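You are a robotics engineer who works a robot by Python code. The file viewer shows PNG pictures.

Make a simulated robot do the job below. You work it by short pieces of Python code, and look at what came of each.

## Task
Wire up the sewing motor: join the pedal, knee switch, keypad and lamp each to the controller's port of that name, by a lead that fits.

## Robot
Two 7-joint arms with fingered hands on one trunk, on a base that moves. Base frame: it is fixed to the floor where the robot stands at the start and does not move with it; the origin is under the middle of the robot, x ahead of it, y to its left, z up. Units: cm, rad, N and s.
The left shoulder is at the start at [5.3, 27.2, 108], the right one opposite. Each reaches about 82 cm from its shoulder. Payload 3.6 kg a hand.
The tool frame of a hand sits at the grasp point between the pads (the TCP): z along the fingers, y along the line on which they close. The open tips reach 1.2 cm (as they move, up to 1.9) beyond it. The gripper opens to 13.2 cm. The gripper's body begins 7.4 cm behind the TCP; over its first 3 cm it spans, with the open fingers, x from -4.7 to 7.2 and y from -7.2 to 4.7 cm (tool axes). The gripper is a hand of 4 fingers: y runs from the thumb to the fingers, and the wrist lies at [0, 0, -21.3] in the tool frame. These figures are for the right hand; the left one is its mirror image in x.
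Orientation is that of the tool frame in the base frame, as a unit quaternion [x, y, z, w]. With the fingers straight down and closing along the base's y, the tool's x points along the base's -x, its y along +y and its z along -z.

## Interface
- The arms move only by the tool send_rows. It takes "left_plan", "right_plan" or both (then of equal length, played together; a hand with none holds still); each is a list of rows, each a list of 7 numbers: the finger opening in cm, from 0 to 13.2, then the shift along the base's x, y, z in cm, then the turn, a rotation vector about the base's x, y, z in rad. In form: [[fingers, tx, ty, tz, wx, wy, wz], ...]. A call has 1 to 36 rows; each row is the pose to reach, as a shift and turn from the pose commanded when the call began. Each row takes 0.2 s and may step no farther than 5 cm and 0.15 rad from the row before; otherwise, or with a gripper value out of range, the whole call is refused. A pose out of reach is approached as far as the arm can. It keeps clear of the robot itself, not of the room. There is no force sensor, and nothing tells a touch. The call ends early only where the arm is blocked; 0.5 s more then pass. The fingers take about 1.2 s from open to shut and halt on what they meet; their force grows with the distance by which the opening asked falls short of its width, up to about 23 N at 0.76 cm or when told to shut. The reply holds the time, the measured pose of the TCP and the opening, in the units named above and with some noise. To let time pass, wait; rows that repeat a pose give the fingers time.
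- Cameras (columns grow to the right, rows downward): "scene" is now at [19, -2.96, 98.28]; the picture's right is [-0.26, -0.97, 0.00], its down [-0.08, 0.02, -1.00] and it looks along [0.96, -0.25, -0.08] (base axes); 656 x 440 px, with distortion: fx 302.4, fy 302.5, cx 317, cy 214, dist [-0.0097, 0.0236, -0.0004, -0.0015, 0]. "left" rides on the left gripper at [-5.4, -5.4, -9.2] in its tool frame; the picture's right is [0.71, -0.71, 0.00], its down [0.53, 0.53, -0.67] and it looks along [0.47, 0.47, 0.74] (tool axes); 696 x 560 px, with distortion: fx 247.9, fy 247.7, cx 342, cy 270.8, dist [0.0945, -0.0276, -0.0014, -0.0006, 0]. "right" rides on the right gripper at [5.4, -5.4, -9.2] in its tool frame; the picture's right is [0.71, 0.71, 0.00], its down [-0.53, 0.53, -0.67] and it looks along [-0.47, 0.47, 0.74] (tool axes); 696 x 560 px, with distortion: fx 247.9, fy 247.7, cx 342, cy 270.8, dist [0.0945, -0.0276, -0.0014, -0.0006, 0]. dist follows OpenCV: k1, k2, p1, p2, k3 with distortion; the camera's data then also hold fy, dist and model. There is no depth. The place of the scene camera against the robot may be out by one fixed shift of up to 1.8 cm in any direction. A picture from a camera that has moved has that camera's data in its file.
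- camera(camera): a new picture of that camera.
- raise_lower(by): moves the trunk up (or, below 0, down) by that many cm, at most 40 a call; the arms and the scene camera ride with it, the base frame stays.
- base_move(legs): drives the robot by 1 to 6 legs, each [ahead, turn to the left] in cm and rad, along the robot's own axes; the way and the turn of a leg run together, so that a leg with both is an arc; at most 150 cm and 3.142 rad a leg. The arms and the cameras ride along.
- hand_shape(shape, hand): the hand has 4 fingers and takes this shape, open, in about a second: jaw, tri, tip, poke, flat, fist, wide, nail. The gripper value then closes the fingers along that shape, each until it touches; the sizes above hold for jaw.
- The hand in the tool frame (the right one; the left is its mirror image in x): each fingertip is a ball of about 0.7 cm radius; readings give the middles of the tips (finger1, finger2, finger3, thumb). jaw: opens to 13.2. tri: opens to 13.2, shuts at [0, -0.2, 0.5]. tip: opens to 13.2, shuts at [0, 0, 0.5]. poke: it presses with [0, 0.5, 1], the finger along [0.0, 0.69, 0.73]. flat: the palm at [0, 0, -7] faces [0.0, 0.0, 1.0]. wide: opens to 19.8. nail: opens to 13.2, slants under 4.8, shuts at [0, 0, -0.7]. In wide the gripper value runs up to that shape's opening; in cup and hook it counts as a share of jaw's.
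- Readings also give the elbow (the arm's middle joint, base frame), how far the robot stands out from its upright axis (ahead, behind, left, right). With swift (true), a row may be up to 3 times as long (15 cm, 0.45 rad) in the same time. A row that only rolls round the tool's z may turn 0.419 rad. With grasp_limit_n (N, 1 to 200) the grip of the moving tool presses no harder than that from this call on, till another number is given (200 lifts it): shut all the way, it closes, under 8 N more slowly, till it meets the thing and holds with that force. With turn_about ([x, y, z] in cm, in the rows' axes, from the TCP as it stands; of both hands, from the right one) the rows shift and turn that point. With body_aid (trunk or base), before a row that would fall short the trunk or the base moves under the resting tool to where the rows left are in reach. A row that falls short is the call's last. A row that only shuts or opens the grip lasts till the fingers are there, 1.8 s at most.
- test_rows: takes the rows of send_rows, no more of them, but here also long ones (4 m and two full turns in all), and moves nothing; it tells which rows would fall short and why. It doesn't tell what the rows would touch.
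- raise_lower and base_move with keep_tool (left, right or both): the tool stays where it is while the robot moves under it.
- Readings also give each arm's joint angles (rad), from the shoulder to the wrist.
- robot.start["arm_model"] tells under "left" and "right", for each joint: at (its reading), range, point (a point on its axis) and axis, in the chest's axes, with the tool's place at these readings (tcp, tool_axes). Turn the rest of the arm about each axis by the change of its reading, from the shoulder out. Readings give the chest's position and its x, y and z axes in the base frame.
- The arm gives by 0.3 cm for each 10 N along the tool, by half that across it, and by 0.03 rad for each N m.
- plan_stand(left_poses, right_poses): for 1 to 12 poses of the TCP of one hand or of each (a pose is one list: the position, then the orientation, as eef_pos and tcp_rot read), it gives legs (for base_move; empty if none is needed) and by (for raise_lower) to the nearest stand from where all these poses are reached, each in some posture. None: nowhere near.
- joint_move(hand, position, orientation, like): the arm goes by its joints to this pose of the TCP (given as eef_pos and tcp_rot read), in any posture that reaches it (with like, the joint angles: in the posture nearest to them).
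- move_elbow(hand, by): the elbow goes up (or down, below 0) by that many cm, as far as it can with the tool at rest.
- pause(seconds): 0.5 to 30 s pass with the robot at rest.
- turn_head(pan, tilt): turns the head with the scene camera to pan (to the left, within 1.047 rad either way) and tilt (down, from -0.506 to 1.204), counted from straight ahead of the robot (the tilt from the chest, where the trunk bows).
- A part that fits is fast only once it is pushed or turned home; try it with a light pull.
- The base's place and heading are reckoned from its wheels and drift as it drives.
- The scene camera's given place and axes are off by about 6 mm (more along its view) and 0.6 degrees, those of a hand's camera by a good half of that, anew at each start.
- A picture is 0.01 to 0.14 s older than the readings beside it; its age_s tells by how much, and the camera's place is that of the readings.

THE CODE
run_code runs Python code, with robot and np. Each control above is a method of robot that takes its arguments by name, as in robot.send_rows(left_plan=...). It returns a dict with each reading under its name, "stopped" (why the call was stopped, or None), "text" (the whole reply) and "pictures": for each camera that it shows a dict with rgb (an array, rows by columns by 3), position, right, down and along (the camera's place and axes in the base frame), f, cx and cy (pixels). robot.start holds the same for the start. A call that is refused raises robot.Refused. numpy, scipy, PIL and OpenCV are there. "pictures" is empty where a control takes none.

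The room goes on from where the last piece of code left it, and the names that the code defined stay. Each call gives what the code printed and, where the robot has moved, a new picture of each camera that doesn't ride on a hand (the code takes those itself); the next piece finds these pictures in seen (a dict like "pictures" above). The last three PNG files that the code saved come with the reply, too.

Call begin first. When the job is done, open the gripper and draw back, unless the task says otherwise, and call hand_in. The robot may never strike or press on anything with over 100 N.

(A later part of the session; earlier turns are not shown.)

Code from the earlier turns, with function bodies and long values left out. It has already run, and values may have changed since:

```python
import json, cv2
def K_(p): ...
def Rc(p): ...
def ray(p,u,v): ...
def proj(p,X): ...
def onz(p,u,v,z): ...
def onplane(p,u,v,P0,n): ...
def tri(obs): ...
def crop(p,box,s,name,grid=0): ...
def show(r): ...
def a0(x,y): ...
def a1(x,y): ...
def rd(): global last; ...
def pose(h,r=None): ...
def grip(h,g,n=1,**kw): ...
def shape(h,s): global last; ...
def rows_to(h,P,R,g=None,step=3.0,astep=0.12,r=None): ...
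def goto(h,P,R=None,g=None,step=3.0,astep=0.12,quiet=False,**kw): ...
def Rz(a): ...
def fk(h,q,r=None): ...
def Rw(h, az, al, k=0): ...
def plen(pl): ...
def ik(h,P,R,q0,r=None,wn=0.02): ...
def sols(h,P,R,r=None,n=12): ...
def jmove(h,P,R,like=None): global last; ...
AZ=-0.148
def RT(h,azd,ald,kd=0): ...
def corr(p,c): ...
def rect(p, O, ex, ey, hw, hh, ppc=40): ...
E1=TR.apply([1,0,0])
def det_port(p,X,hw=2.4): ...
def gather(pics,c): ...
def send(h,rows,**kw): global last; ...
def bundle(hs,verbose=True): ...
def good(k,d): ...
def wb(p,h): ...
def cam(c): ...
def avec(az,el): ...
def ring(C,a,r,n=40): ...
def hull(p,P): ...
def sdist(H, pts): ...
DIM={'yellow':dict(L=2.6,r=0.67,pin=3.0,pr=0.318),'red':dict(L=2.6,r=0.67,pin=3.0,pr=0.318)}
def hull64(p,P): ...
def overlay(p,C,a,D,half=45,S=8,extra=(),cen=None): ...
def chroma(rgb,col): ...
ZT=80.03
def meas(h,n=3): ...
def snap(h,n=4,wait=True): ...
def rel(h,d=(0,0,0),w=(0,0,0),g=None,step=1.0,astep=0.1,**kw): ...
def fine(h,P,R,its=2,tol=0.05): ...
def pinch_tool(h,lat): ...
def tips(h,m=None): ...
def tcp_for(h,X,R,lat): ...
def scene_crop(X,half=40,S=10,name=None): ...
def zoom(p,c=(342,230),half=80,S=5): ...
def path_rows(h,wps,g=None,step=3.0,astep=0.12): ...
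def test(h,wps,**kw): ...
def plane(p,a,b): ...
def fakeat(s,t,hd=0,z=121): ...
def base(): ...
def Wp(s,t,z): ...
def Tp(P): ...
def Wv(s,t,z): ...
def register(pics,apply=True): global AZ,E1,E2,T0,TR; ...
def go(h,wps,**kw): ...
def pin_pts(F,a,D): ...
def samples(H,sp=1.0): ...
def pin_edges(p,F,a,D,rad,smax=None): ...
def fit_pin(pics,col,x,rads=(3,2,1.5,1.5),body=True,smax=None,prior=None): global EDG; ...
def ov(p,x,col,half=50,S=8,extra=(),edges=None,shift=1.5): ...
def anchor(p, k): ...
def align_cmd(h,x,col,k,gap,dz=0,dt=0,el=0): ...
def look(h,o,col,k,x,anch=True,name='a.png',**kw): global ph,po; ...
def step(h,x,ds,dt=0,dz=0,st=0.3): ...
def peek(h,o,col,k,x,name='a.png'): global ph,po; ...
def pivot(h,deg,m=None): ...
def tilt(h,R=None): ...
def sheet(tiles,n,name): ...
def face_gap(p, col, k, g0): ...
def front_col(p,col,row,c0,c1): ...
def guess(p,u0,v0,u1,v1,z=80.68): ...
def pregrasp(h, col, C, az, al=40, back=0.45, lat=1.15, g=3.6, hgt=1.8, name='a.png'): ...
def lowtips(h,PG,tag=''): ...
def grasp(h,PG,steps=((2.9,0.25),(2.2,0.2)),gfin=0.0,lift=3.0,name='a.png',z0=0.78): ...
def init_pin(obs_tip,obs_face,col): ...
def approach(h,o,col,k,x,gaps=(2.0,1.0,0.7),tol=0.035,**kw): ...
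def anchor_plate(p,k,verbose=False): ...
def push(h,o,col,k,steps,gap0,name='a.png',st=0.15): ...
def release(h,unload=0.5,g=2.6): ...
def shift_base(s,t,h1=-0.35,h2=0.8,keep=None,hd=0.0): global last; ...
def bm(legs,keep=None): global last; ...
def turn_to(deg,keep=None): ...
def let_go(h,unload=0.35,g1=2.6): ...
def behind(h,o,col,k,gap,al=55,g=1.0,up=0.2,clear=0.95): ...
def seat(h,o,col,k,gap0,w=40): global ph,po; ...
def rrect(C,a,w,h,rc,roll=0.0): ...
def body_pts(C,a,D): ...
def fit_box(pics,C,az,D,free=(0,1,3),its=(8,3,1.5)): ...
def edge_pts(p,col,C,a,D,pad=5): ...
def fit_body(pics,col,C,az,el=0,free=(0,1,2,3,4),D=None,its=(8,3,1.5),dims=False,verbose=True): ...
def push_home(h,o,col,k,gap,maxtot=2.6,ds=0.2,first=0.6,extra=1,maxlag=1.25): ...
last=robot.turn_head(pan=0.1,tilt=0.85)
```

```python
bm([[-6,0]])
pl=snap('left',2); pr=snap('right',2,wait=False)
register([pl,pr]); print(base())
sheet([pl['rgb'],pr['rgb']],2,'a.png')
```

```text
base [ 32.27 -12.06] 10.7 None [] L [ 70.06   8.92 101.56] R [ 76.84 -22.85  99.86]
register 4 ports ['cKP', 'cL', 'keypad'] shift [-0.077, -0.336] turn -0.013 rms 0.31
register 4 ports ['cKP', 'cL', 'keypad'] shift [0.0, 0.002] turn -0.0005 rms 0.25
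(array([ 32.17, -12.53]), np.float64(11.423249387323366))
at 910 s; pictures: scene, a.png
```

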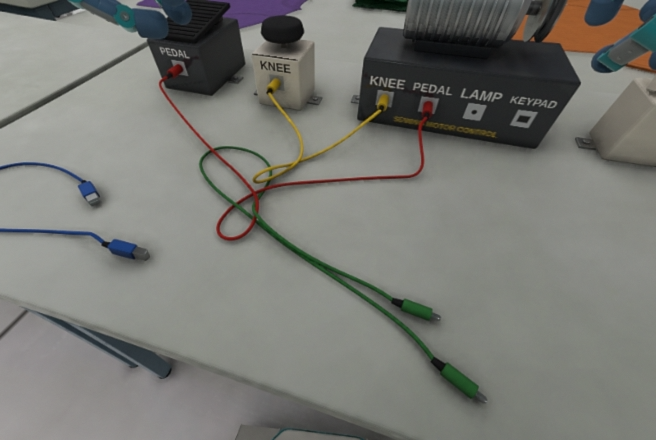

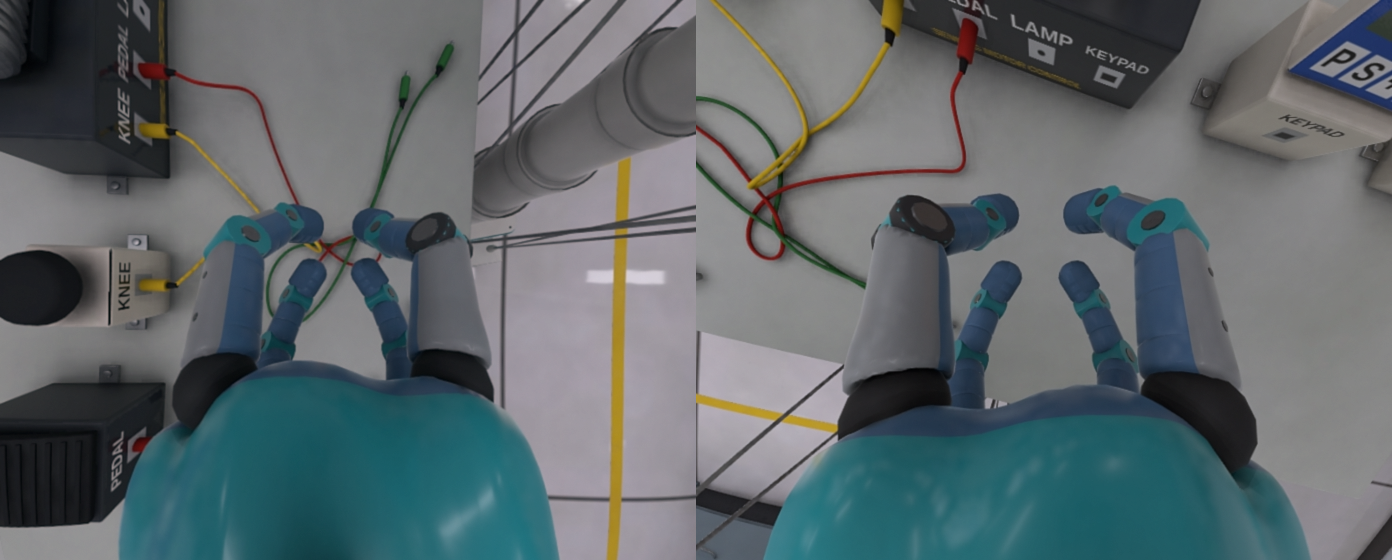

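```python
last=robot.raise_lower(by=-7); print(last['stopped'],last['chest position'])
DIM['blue']=dict(L=2.6,box=(1.5,1.1),r=0.55,pin=1.35,pr=0.4,round=False)
p=cam('scene')
C,az=guess(p,85,183,94,199,z=80.6); print(Tp(C),np.degrees(az-AZ))
C=Wp(65.4,26,80.6); az=AZ+np.radians(-122)
Rk=Rw('left',az,np.radians(42)); Pk=tcp_for('left',C+[0,0,0.2],Rk,1.25)
test('left',[(Pk+[0,0,8],Rk),(Pk,Rk)])
print([(np.round(q,2).tolist(),round(m,2),Tp(el).round(0).tolist()) for q,m,el in sols('left',Pk,Rk)], last['left_joint angles'])
```

```text
None [30.71, -17.26, 113.81]
[60.92 16.51 80.6 ] -121.47272938133057
9 rows: every row is in reach
left fingertips at the last pose, as now bent (base frame): [[69.2, 12.0, 82.5], [70.6, 13.6, 80.6], [68.5, 15.4, 80.6], [67.1, 14.0, 82.5]]
[([0.95, 1.09, -1.19, 1.38, 2.12, -1.5, 0.37], np.float64(0.51), [46.0, 43.0, 108.0]), ([0.91, 1.07, -1.11, 1.38, -1.06, 1.53, -2.75], np.float64(0.25), [45.0, 42.0, 107.0]), ([1.63, 0.96, -2.4, 1.38, -0.2, 1.14, 3.0], np.float64(0.0), [54.0, 37.0, 120.0])] [0.829, 0.915, -0.648, 1.918, -1.379, 1.328, -1.559]
at 912 s; pictures: scene
```

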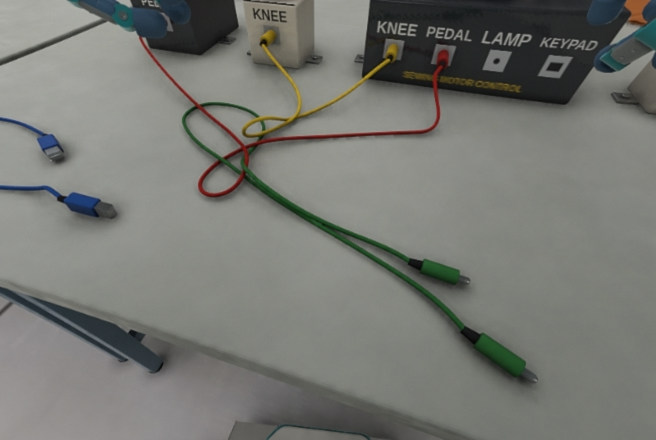

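```python
p=cam('scene')
C,az=guess(p,44,137,54,152,z=80.6); print(Tp(C),np.degrees(az-AZ))
go('left',[(Pk+[0,0,9],Rk)],g=3.9)
pl=snap('left'); print(proj(pl,C))
sheet([zoom(pl,proj(pl,C),80,6)],1,'a.png')
```

```text
[65.15 25.38 80.6 ] -119.01513139268704
left at [65.31 25.16 90.89] err 0.42 0.004 q [0.81, 1.049, -0.661, 1.51, -1.155, 1.822, -2.498]
[340.24 262.13]
at 914 s; pictures: scene, a.png
```

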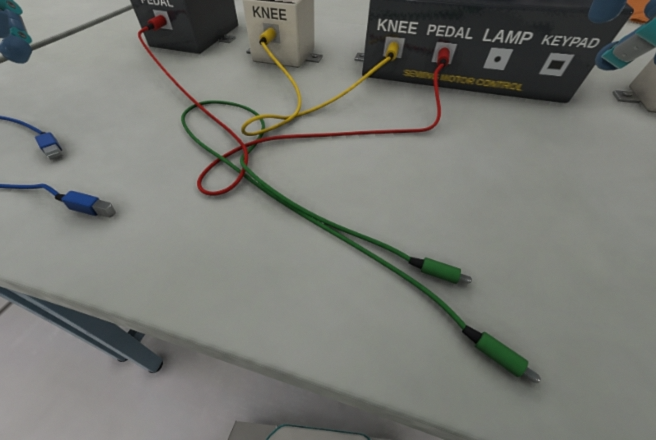

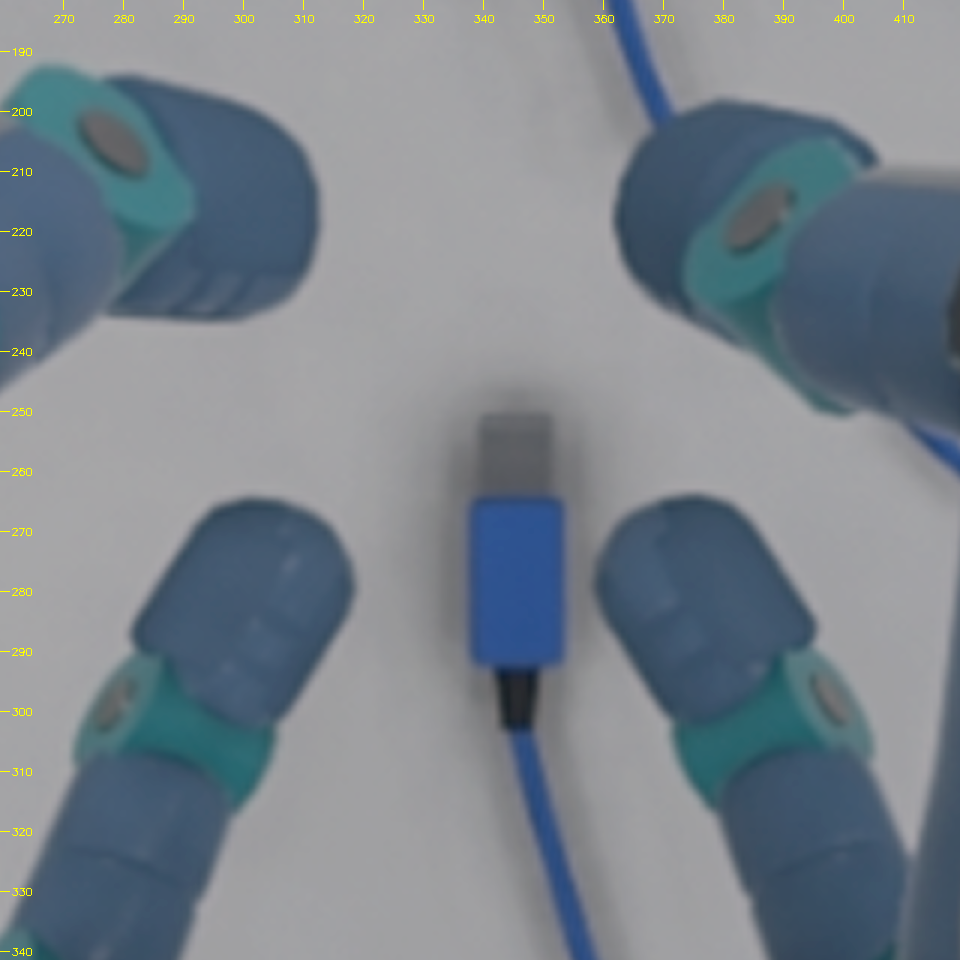

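```python
def pin_pts(F,a,D):
    tip=F+a*D['pin']; r=D['pr']
    if 'head' in D:
        w,h=D['head']; ro=D.get('roll',0); c=D.get('cham',0.08)
        return np.vstack([rrect(F,a,w,h,0.04,ro),rrect(tip-a*c,a,w,h,0.04,ro),rrect(tip,a,w-2*c,h-2*c,0.03,ro)])
    if D.get('round',True):
        P=[ring(F,a,r,32)]+[ring(tip-a*r*(1-np.sin(t)),a,r*np.cos(t),32) for t in np.radians([0,20,40,60,80])]
        return np.vstack(P)
    return np.vstack([ring(F,a,r,32),ring(tip,a,r,32)])
def overlay(p,C,a,D,half=45,S=8,extra=(),cen=None):
    c=proj(p,C+a*1.2 if cen is None else cen); x0,y0=int(c[0])-half,int(c[1])-half
    M=np.array([[S,0,(-x0+.5)*S-.5],[0,S,(-y0+.5)*S-.5]]); im=cv2.warpAffine(p['rgb'],M,(2*half*S,2*half*S),flags=cv2.INTER_CUBIC)
    im=np.clip(255*(im/255.)**0.75,0,255).astype(np.uint8)
    def T(uv): return np.round((np.atleast_2d(uv)-[x0,y0]+.5)*S-.5).astype(np.int32)
    F=C+a*D['L']/2
    for P in (body_pts(C,a,D),pin_pts(F,a,D)): cv2.polylines(im,[T(hull(p,P))],True,(0,255,255),1)
    for X in extra: cv2.drawMarker(im,tuple(int(v) for v in T(proj(p,X))[0]),(255,0,255),cv2.MARKER_CROSS,14,1)
    for k in range((x0//10+1)*10,x0+2*half,10): cv2.putText(im,str(k),(int((k-x0+.5)*S)-10,22),0,0.35,(255,255,0)); cv2.line(im,(int((k-x0+.5)*S),0),(int((k-x0+.5)*S),9),(255,255,0))
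    for k in range((y0//10+1)*10,y0+2*half,10): cv2.putText(im,str(k),(11,int((k-y0+.5)*S)+4),0,0.35,(255,255,0)); cv2.line(im,(0,int((k-y0+.5)*S)),(9,int((k-y0+.5)*S)),(255,255,0))
    return im
DIM['blue']=dict(L=2.6,box=(1.5,1.1),r=0.55,pin=1.35,pr=0.4,round=False,head=(1.2,0.8),cham=0.08)
C,az=guess(pl,345.5,292,345.5,265,z=81.0); x=fit_body([pl],'blue',np.r_[C[:2],ZT+0.55],az,free=(0,1,3))
PG=pregrasp('left','blue',x[:3],x[3],al=42,back=0.75,lat=1.25,g=3.9)
```

```text
fit [65.53, 26.941, 80.58] az -121.57 el 0.0 L,r [2.6, 0.55] rms 0.43 [163]
left at [65.45 27.12 84.34] err 0.23 0.008 q [0.745, 0.991, -0.707, 1.368, -1.251, 1.78, -2.67]
fine left residual [ 0.1   0.05 -0.07] [0.001, 0.006, -0.004]
fit [65.542, 26.991, 80.58] az -121.54 el 0.0 L,r [2.6, 0.55] rms 0.43 [245]
fine left residual [-0.12  0.01  0.19] [0.003, -0.005, -0.004]
fit [65.498, 27.003, 80.58] az -121.72 el 0.0 L,r [2.6, 0.55] rms 0.4 [246]
low tips: along -0.99 lateral 0.09 z [1.9  1.86] q [0.744, 0.981, -0.712, 1.356, -1.26, 1.77, -2.672]
at 924 s; pictures: scene, a.png
```

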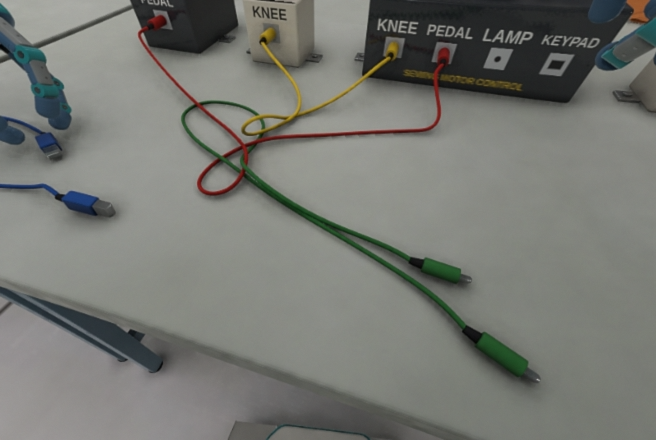

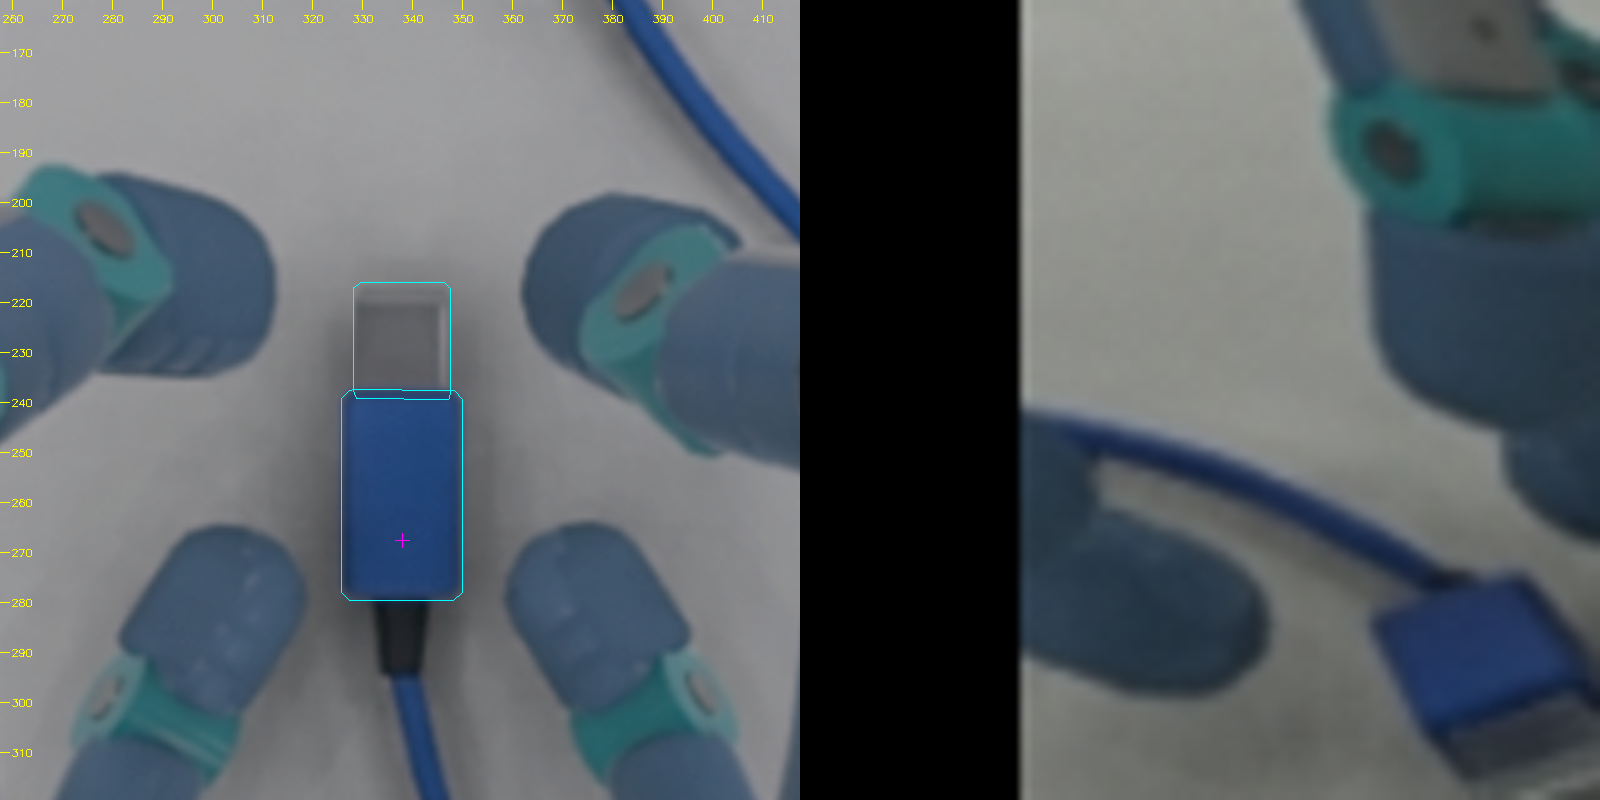

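```python
grasp('left',PG,steps=((3.2,0.22),(2.6,0.12),(1.7,0.03)),gfin=0.9,z0=0.85)
```

```text
down low tips: along -1.01 lateral -0.26 z [1.06 1.02] half span 1.9 gap 3.88 [-2.58  0.    0.46  0.01  2.63  0.51  2.65 -0.11  0.64 -0.02 -2.66  0.53]
3.2 low tips: along -0.9 lateral -0.23 z [0.84 0.87] half span 1.64 gap 3.3 [-2.34 -0.02  0.49  0.01  2.31  0.53  2.34  0.01  0.48 -0.03 -2.25  0.47]
2.6 low tips: along -0.64 lateral -0.12 z [0.92 0.9 ] half span 1.43 gap 2.68 [-1.92  0.    0.46  0.01  2.03  0.59  2.04  0.03  0.59  0.01 -1.99  0.57]
1.7 low tips: along -0.6 lateral -0.14 z [1.26 1.41] half span 1.16 gap 2.26 [-0.2   0.03 -0.31  0.04  1.62  0.43  1.57 -0.13  0.38 -0.05 -0.84  0.06]
shut low tips: along -0.6 lateral -0.14 z [1.26 1.41] half span 1.16 gap 2.27 [ 0.    0.06 -0.37  0.04  1.62  0.43  1.57 -0.13  0.38  0.   -0.78 -0.09]
lifted low tips: along -0.38 lateral -0.03 z [4.13 4.27] half span 1.16 gap 2.27 [ 0.    0.06 -0.37  0.04  1.62  0.43  1.57 -0.13  0.38  0.   -0.78 -0.09]
at 943 s; pictures: scene, a.png
```

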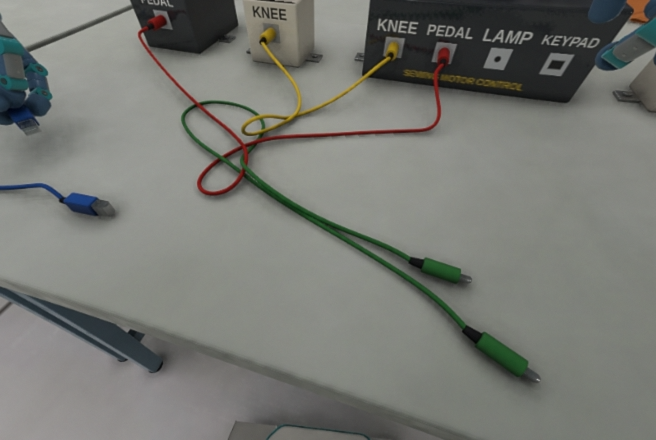

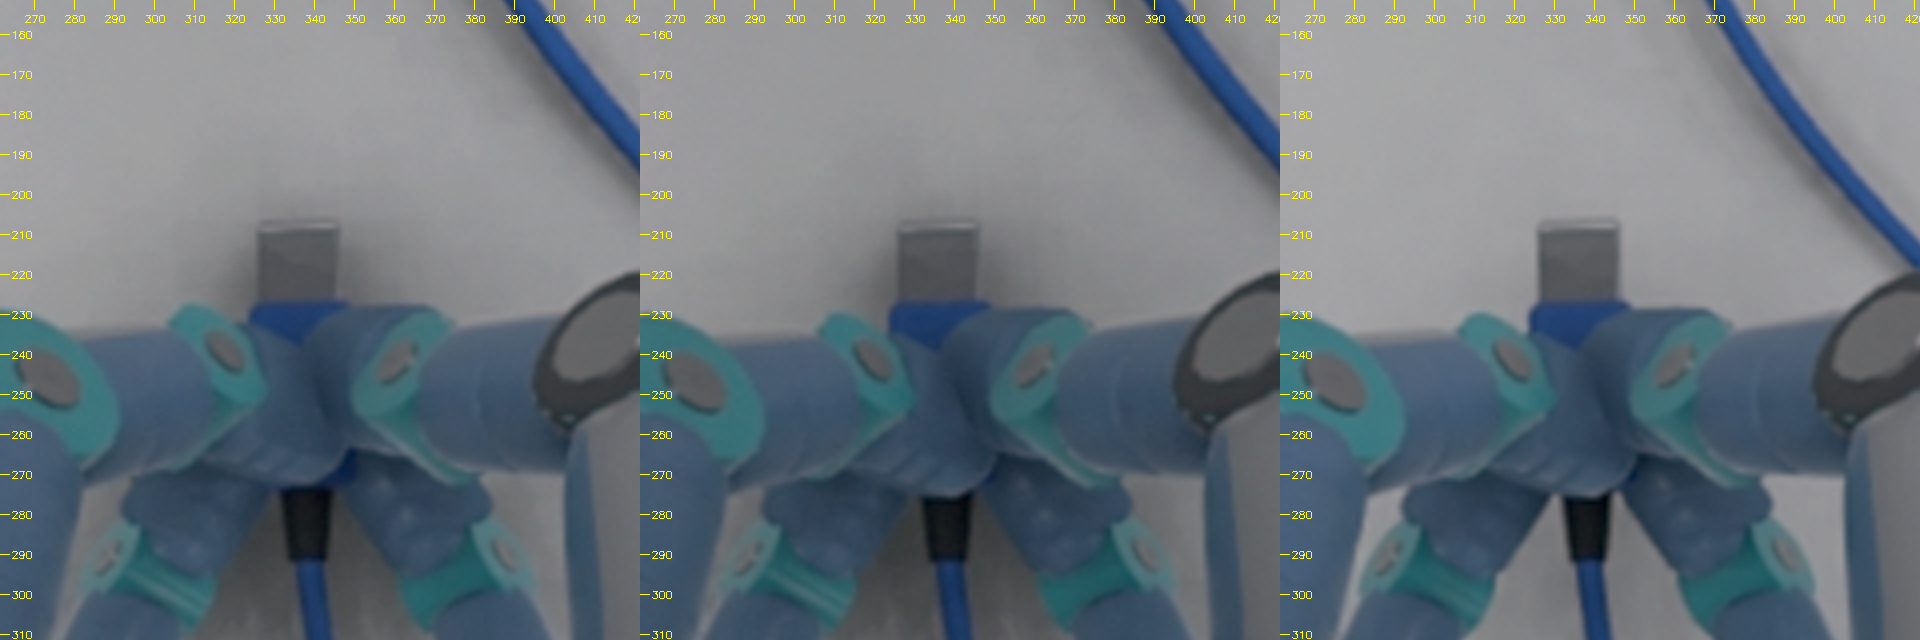

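```python
last=robot.turn_head(pan=0.65,tilt=0.7)
p=snap_scene=cam('scene'); ps=[cam('scene')['rgb'] for i in range(3)]; p['rgb']=np.mean(ps+[p['rgb']],0).astype(np.uint8)
X=pose('left')[0]; sheet([zoom(p,proj(p,X),50,9)],1,'a.png')
```

```text
at 947 s; pictures: scene, a.png
```

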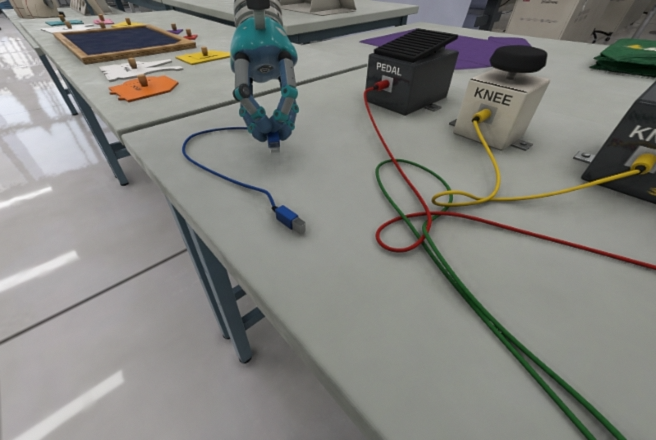

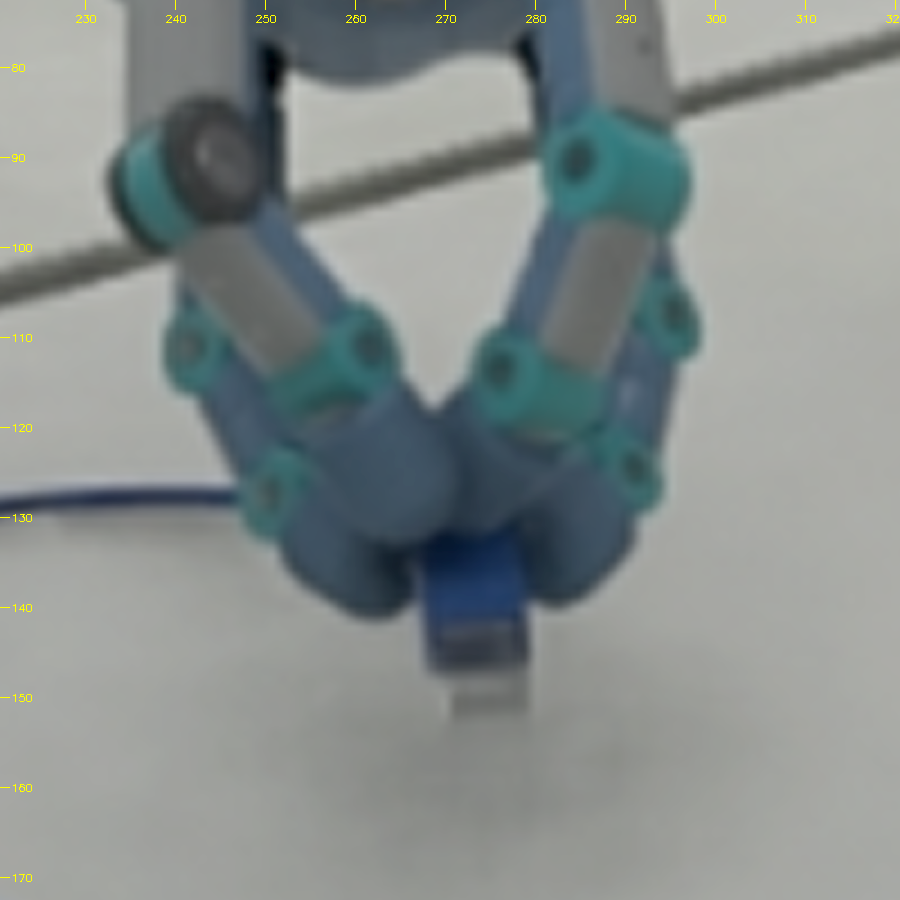

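```python
pl=snap('left'); m=meas('left'); T=m[0]+m[1].apply(m[2])
print('tips',Tp(T))
uv=proj(pl,T); print(uv); uvs=proj(p,T); print(uvs)
im=zoom(pl,(340,250),60,8)
for u,v in uv: cv2.drawMarker(im,(int((u-280+.5)*8),int((v-190+.5)*8)),(255,0,255),cv2.MARKER_CROSS,14,1)
c=proj(p,pose('left')[0]); im2=zoom(p,c,30,16)
for u,v in uvs: cv2.drawMarker(im2,(int((u-(int(c[0])-30)+.5)*16),int((v-(int(c[1])-30)+.5)*16)),(255,0,255),cv2.MARKER_CROSS,14,1)
sheet([im,im2],2,'a.png')
```

```text
tips [[65.61 27.07 85.52]
 [66.69 26.77 84.16]
 [64.66 27.91 84.3 ]
 [64.78 26.85 85.71]]
[[334.2  257.1 ]
 [315.76 263.89]
 [357.4  262.15]
 [345.97 244.18]]
[[271.31 120.5 ]
 [280.88 129.37]
 [262.03 129.97]
 [266.43 121.41]]
at 953 s; pictures: scene, a.png
```

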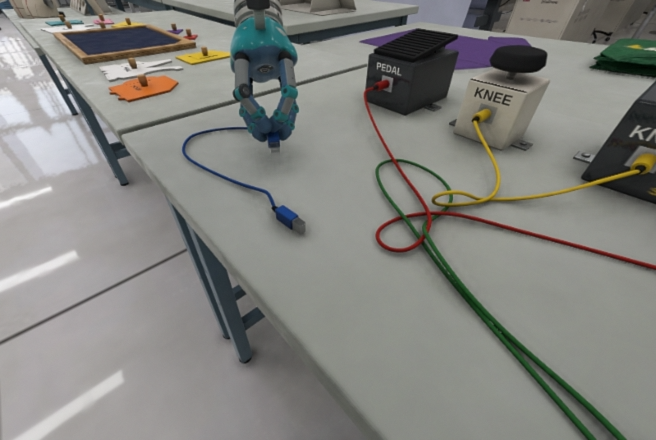

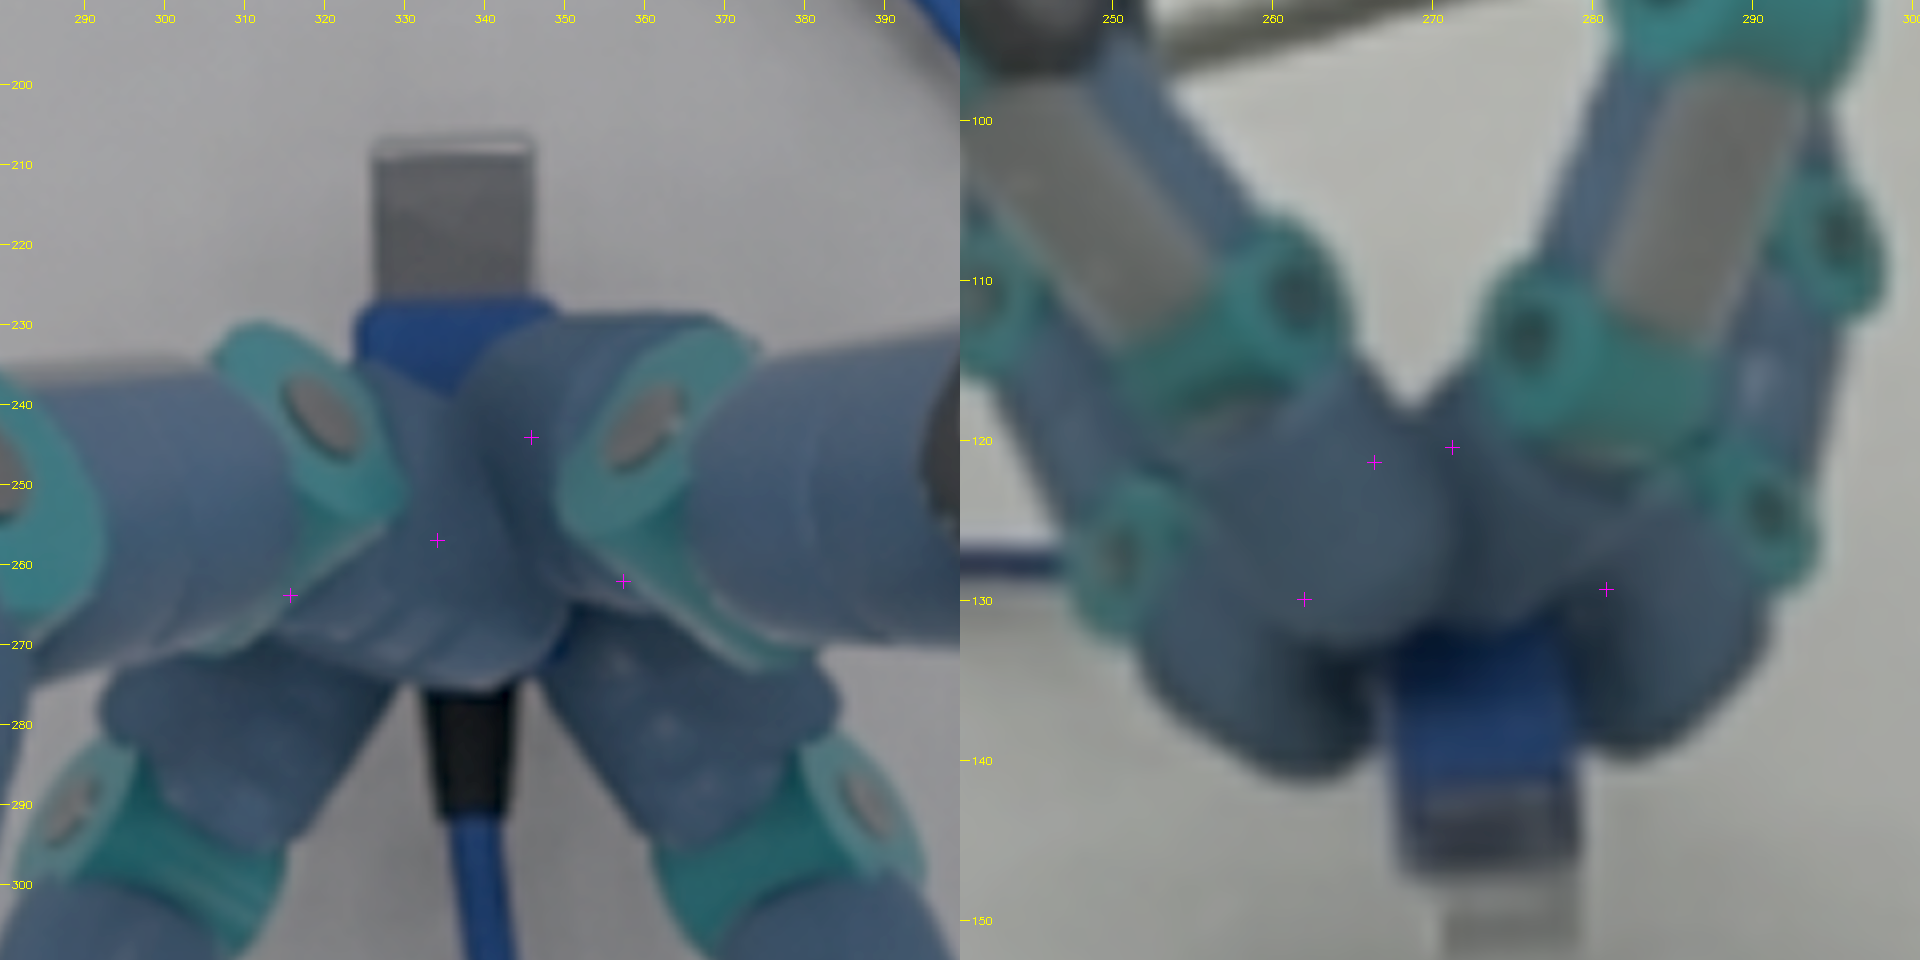

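```python
z0=zoom(pl,(340,240),60,6)
rel('left',[0,0,3],step=1.0)
last=robot.raise_lower(by=23); print(last['stopped'],last['chest position'],Tp(last['left_eef_pos']),last['trunk travel left (down, up)'])
pl=snap('left',2); sheet([z0,zoom(pl,(340,240),60,6)],2,'a.png')
test('left',[(Wp(66,20,125),RT('left',-95,42)),(Wp(68,14,137),RT('left',-65,42))])
```

```text
None [30.09, -17.24, 136.33] [ 65.38  26.94 111.28] [-64.3, 3.2]
11 rows: every row is in reach
left fingertips at the last pose, as now bent (base frame): [[69.8, 2.6, 137.3], [70.9, 3.2, 135.9], [68.7, 2.6, 135.9], [69.5, 1.8, 137.4]]
at 962 s; pictures: scene, a.png
```

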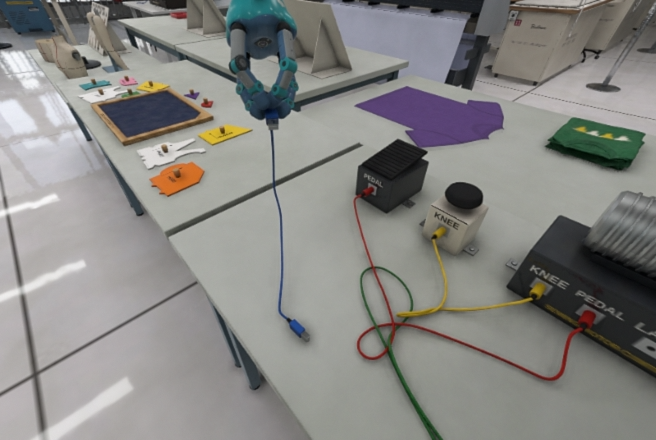

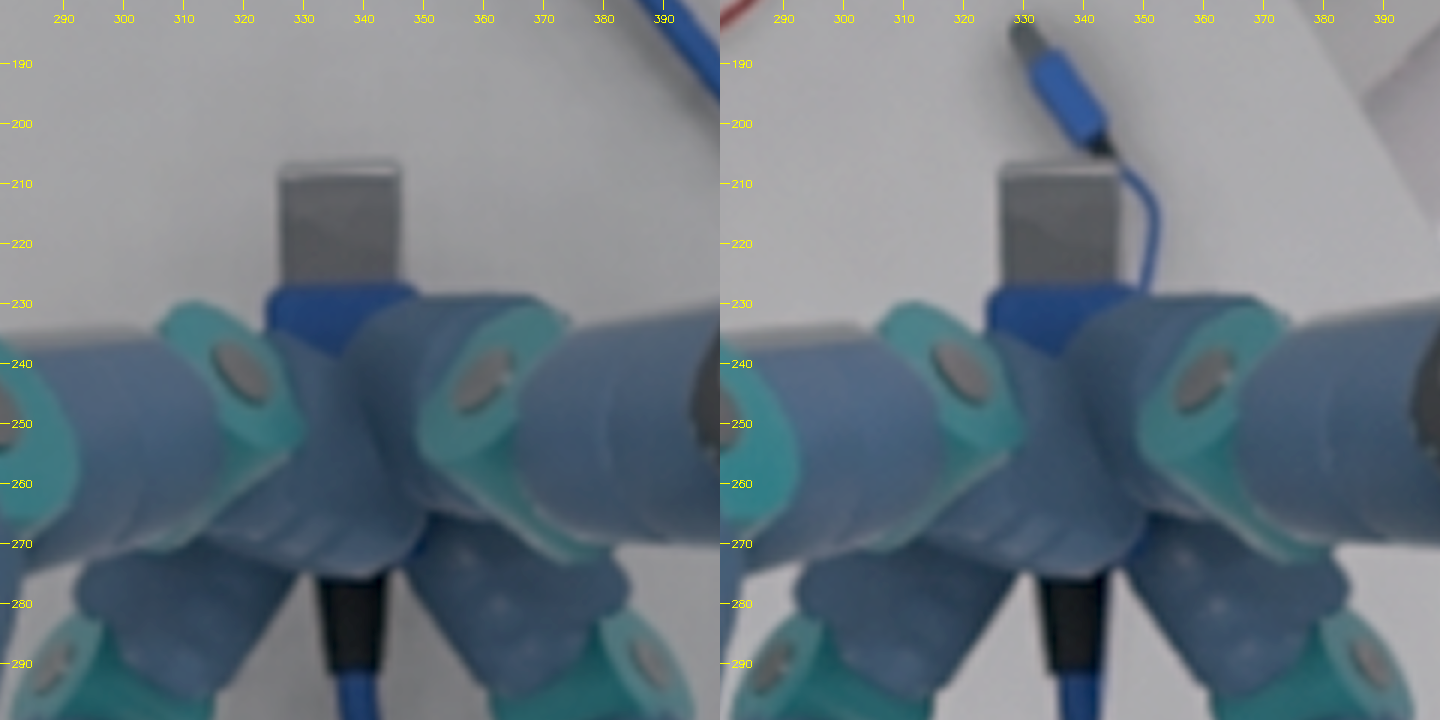

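```python
go('left',[(Wp(65,19,125),RT('left',-95,42)),(Wp(66,14,133),RT('left',-75,42)),(Wp(68,12,138),RT('left',-60,42))],step=1.3,astep=0.06)
last=robot.pause(seconds=2)
pl=snap('left',2); sheet([zoom(pl,(340,260),90,5)],1,'a.png')
```

```text
left at [ 68.14  12.16 138.03] err 0.21 0.003 q [1.18, 1.227, -0.515, 2.075, -1.206, 1.321, -0.852]
at 973 s; pictures: scene, a.png
```

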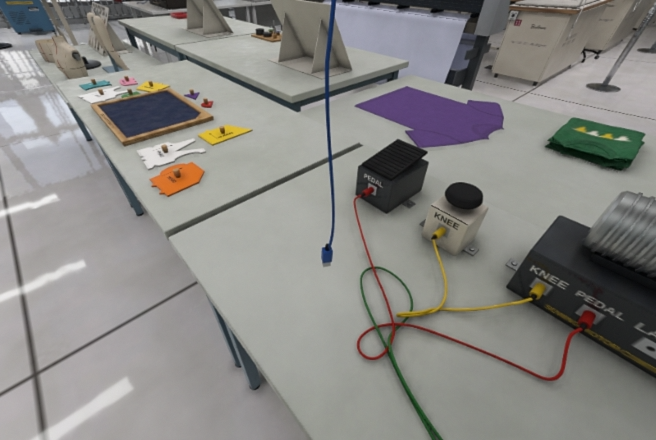

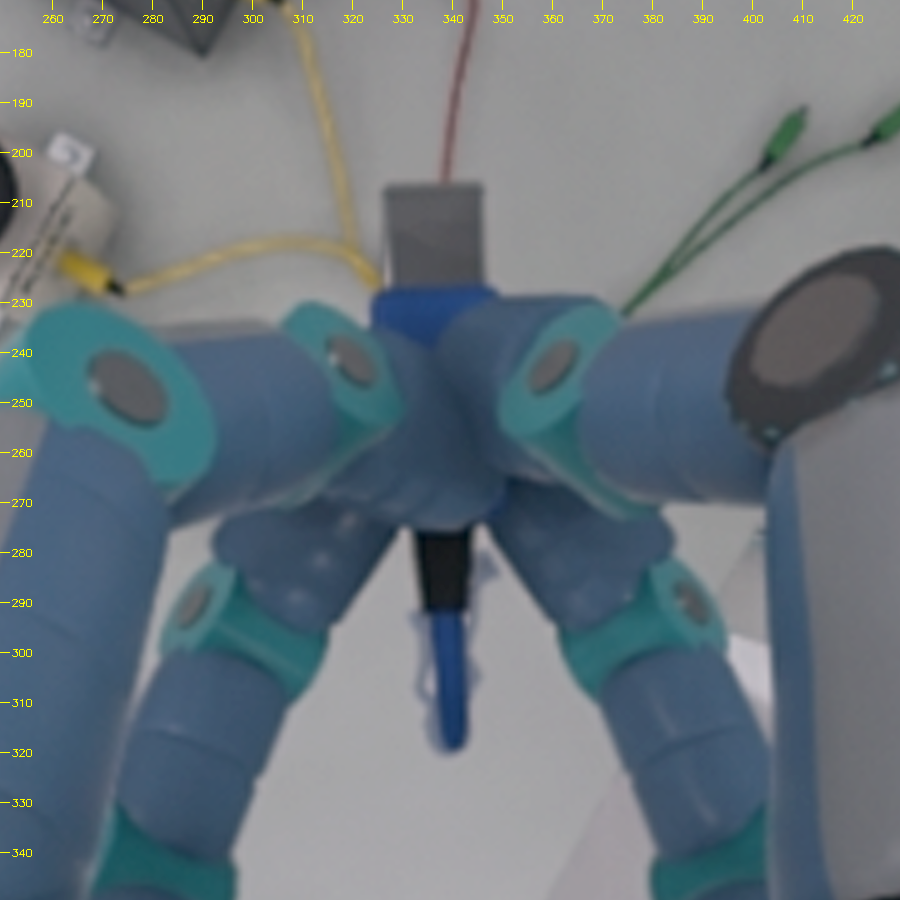

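```python
def chk(st,z,items):
    for h,P,R in items:
        so=sols(h,Wp(*P),R,r=fakeat(*st,z=z),n=8)
        print('  ',h,P,[(np.round(q,2).tolist(),round(float(m),2),Tp(el).round(0).tolist()) for q,m,el in so[:2]])
for st in ((32,-11,-22),(32,-29,0)):
    print(st)
    chk(st,121,[('left',(89,-24.8,85.5),RT('left',0,40)),('left',(88,-24.8,85.5),RT('left',0,55)),('right',(84,-36,87),RT('right',65,52)),('right',(89,-42.2,85.5),RT('right',0,40)),('left',(84,-31,87),RT('left',-65,52))])
    chk(st,136,[('left',(66,-42,133),RT('left',-50,42))])
print(last['left_joint angles'],last['right_joint angles'],Tp(last['right_eef_pos']),Tp(last['right_elbow']))
```

```text
(32, -11, -22)
   left (89, -24.8, 85.5) [([1.34, 0.3, -1.67, 1.26, 0.74, -1.28, -2.0], 0.7, [74.0, 1.0, 115.0]), ([1.47, 0.27, -1.88, 1.26, -2.25, 1.16, 1.26], 0.61, [74.0, -1.0, 118.0])]
   left (88, -24.8, 85.5) [([1.25, 0.23, -1.7, 1.3, 0.4, -1.46, -1.85], 0.55, [73.0, 1.0, 111.0]), ([0.93, 0.2, -1.24, 1.3, -0.02, -1.53, -2.22], 0.48, [70.0, 4.0, 103.0])]
   right (84, -36, 87) [([1.0, 0.38, -0.97, 0.82, -1.17, 0.98, -2.14], 0.78, [49.0, -53.0, 107.0]), ([0.92, 0.29, -0.66, 0.81, 1.64, -1.11, 1.04], 0.69, [48.0, -51.0, 105.0])]
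   right (89, -42.2, 85.5) [([1.27, 0.45, -1.6, 1.12, -2.27, 0.62, 0.21], 0.59, [52.0, -54.0, 114.0]), ([0.72, -0.01, -0.25, 1.1, 0.18, -1.06, 2.42], 0.39, [46.0, -43.0, 99.0])]
   left (84, -31, 87) [([0.48, 0.08, -0.46, 1.5, 0.44, -0.96, 2.2], 0.49, [61.0, 8.0, 95.0]), ([0.74, 0.41, -0.95, 1.51, -2.61, 0.74, -0.39], 0.25, [70.0, 12.0, 101.0])]
   left (66, -42, 133) [([2.13, 0.28, -1.47, 1.59, -1.79, 1.13, 0.64], 0.68, [67.0, -5.0, 154.0]), ([2.13, 0.28, -1.47, 1.59, 1.36, -1.13, -2.5], 0.5, [67.0, -5.0, 154.0])]
(32, -29, 0)
   left (89, -24.8, 85.5) [([1.37, 0.34, -1.74, 1.38, 0.67, -1.06, -2.17], 0.74, [67.0, -1.0, 116.0]), ([1.45, 0.32, -1.85, 1.38, -2.41, 1.0, 1.06], 0.45, [67.0, -2.0, 118.0])]
   left (88, -24.8, 85.5) [([1.21, 0.33, -1.68, 1.48, 0.21, -1.25, -2.02], 0.73, [66.0, 0.0, 111.0]), ([0.42, -0.08, -0.59, 1.45, 2.66, 1.11, 0.04], 0.21, [49.0, -6.0, 94.0])]
   right (84, -36, 87) [([0.64, 0.6, -0.82, 1.56, 1.24, -0.74, 1.88], 0.95, [56.0, -71.0, 102.0]), ([0.91, 0.75, -1.25, 1.57, -1.72, 0.42, -1.12], 0.95, [60.0, -73.0, 109.0])]
   right (89, -42.2, 85.5) [([1.2, 0.6, -1.58, 1.58, 0.53, -1.08, -2.31], 0.69, [65.0, -66.0, 114.0]), ([0.41, -0.12, -0.21, 1.55, -0.24, -1.29, 2.7], 0.28, [49.0, -52.0, 94.0])]
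   left (84, -31, 87) [([0.97, 0.53, -1.26, 1.46, -2.0, 0.46, -0.83], 0.86, [62.0, 8.0, 107.0]), ([0.59, 0.23, -0.61, 1.45, 0.91, -0.93, 1.88], 0.63, [55.0, 3.0, 97.0])]
   left (66, -42, 133) [([1.9, 0.43, -1.2, 2.0, -1.91, 1.22, 0.47], 0.51, [66.0, -4.0, 150.0]), ([2.93, 0.27, -2.2, 1.99, 2.67, -0.03, 2.88], 0.04, [43.0, -14.0, 168.0])]
[1.178, 1.227, -0.513, 2.075, -1.204, 1.321, -0.853] [1.353, 1.086, -1.382, 2.356, 0.962, -1.37, -2.374] [ 76.76 -22.72 115.88] [ 68.9  -54.26 139.42]
at 973 s; pictures: none, as the robot has not moved
```

```python
go('left',[(Wp(67,-3,138.5),RT('left',-70,42))],step=1.0,astep=0.06)
bm([[-19,0]],keep='left'); print(last['left_joint angles'])
turn_to(-15,keep='left'); print(last['left_joint angles'])
last=robot.turn_head(pan=0.0,tilt=0.7)
```

```text
left at [ 66.93  -3.06 138.37] err 0.16 0.006 q [1.449, 0.845, -0.714, 2.07, -1.367, 1.29, -0.616]
base [ 13.79 -16.35] 11.2 None [] L [ 67.29  -3.31 138.41] R [ 58.65 -26.72 115.87]
[1.536, 0.607, -0.785, 1.218, -1.346, 1.401, -1.253]
base [ 14.54 -13.54] -14.9 None [] L [ 66.87  -3.57 138.43] R [ 48.97 -45.55 115.79]
[1.192, 1.288, -0.585, 1.861, -1.306, 1.312, -0.853]
at 992 s; pictures: scene
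```

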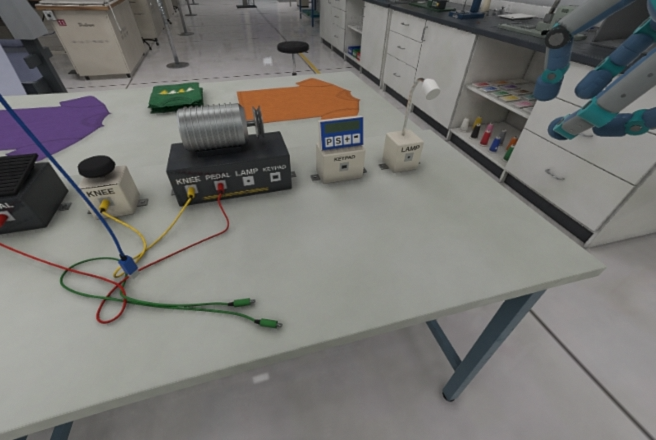

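```python
p=cam('scene')
print('leg foot',Tp(onz(p,449,400,0)),'corner',Tp(onz(p,603,269,80)),'lamp head ray',Tp(onplane(p,431,88,Wp(90,0,0),E1)))
go('left',[(Wp(68,-25,138.5),RT('left',-75,42))],step=0.8,astep=0.06)
turn_to(-40,keep='left'); print(last['left_joint angles'])
go('left',[(Wp(70,-44,138.5),RT('left',-80,42))],step=0.7,astep=0.06)
```

```text
leg foot [ 58.26 -75.84   0.  ] corner [ 52.64 -78.26  80.  ] lamp head ray [ 90.   -59.72 102.33]
left at [ 68.03 -25.1  138.5 ] err 0.1 0.006 q [1.529, 0.707, -0.843, 1.484, -1.573, 1.285, -0.721]
base [ 15.72 -11.79] -40.1 None [] L [ 68.04 -24.86 138.52] R [ 32.43 -57.12 115.9 ]
[1.271, 1.333, -0.663, 2.023, -1.55, 1.293, -0.347]
left at [ 69.99 -44.2  138.63] err 0.24 0.006 q [1.536, 0.757, -0.873, 1.346, -1.721, 1.281, -0.567]
at 1012 s; pictures: scene
```

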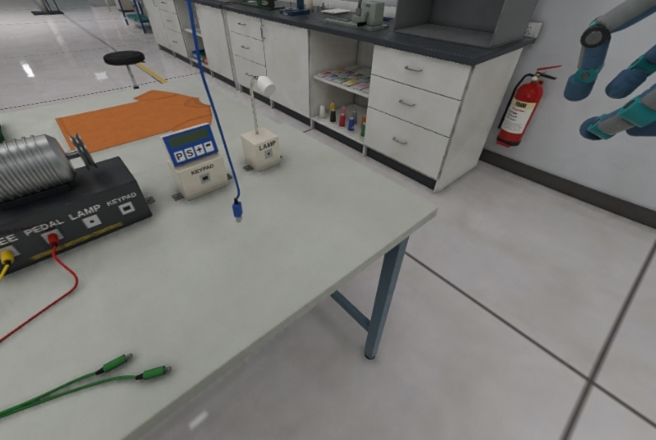

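```python
bm([[21,0]],keep='left'); print(last['left_joint angles'])
turn_to(-15,keep='left'); print(last['left_joint angles'])
```

```text
base [ 31.26 -25.49] -40.5 None [] L [ 69.66 -43.88 138.66] R [ 48.03 -70.62 115.9 ]
[1.482, 1.042, -0.749, 2.224, -1.674, 1.424, 0.073]
base [ 30.62 -27.62] -15.5 None [] L [ 69.94 -44.28 138.63] R [ 65.89 -59.35 115.78]
[1.6, 0.602, -0.862, 1.843, -1.672, 1.3, -0.305]
at 1024 s; pictures: scene
```

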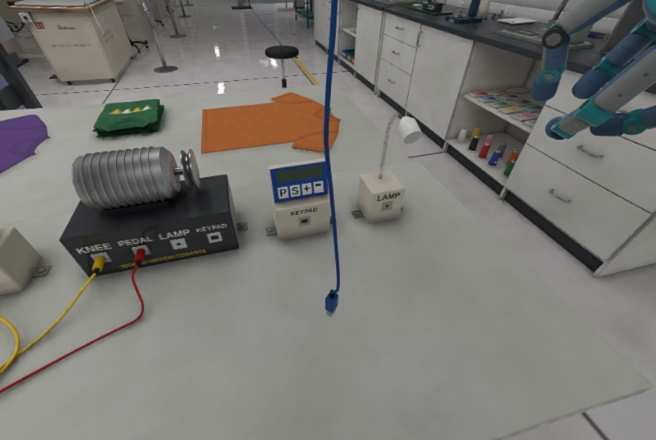

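```python
go('right',[(Wp(70,-70,116),RT('right',55,45))],step=2)
go('left',[(Wp(68,-34,137),RT('left',-92,42))],step=0.5,astep=0.04)
last=robot.pause(seconds=4)
ims=[]
for i in range(3):
    p=cam('scene'); ch=chroma(p['rgb'],'blue'); ch[:250]=0; v,u=np.unravel_index(cv2.GaussianBlur(ch,(0,0),3).argmax(),ch.shape); print(u,v); ims.append(zoom(p,(u,v),25,10))
pr=snap('right',1)
sheet(ims,3,'a.png'); sheet([pr['rgb']],1,'b.png')
```

```text
!! right hand out of reach, approached as far as the arm can: row 6 (row 6: joint 3, 7 at its end (1 is at the shoulder); short by 0.4 cm and 0.035 rad)
right at [ 68.06 -65.42 115.92] err 4.98 0.495 q [2.082, 1.283, -2.539, 2.135, 0.99, -0.082, -3.032]
left at [ 68.19 -34.13 136.96] err 0.23 0.009 q [1.377, 0.869, -0.693, 2.107, -1.45, 1.29, -0.567]
255 333
255 333
255 333
at 1039 s; pictures: scene, a.png, b.png
```

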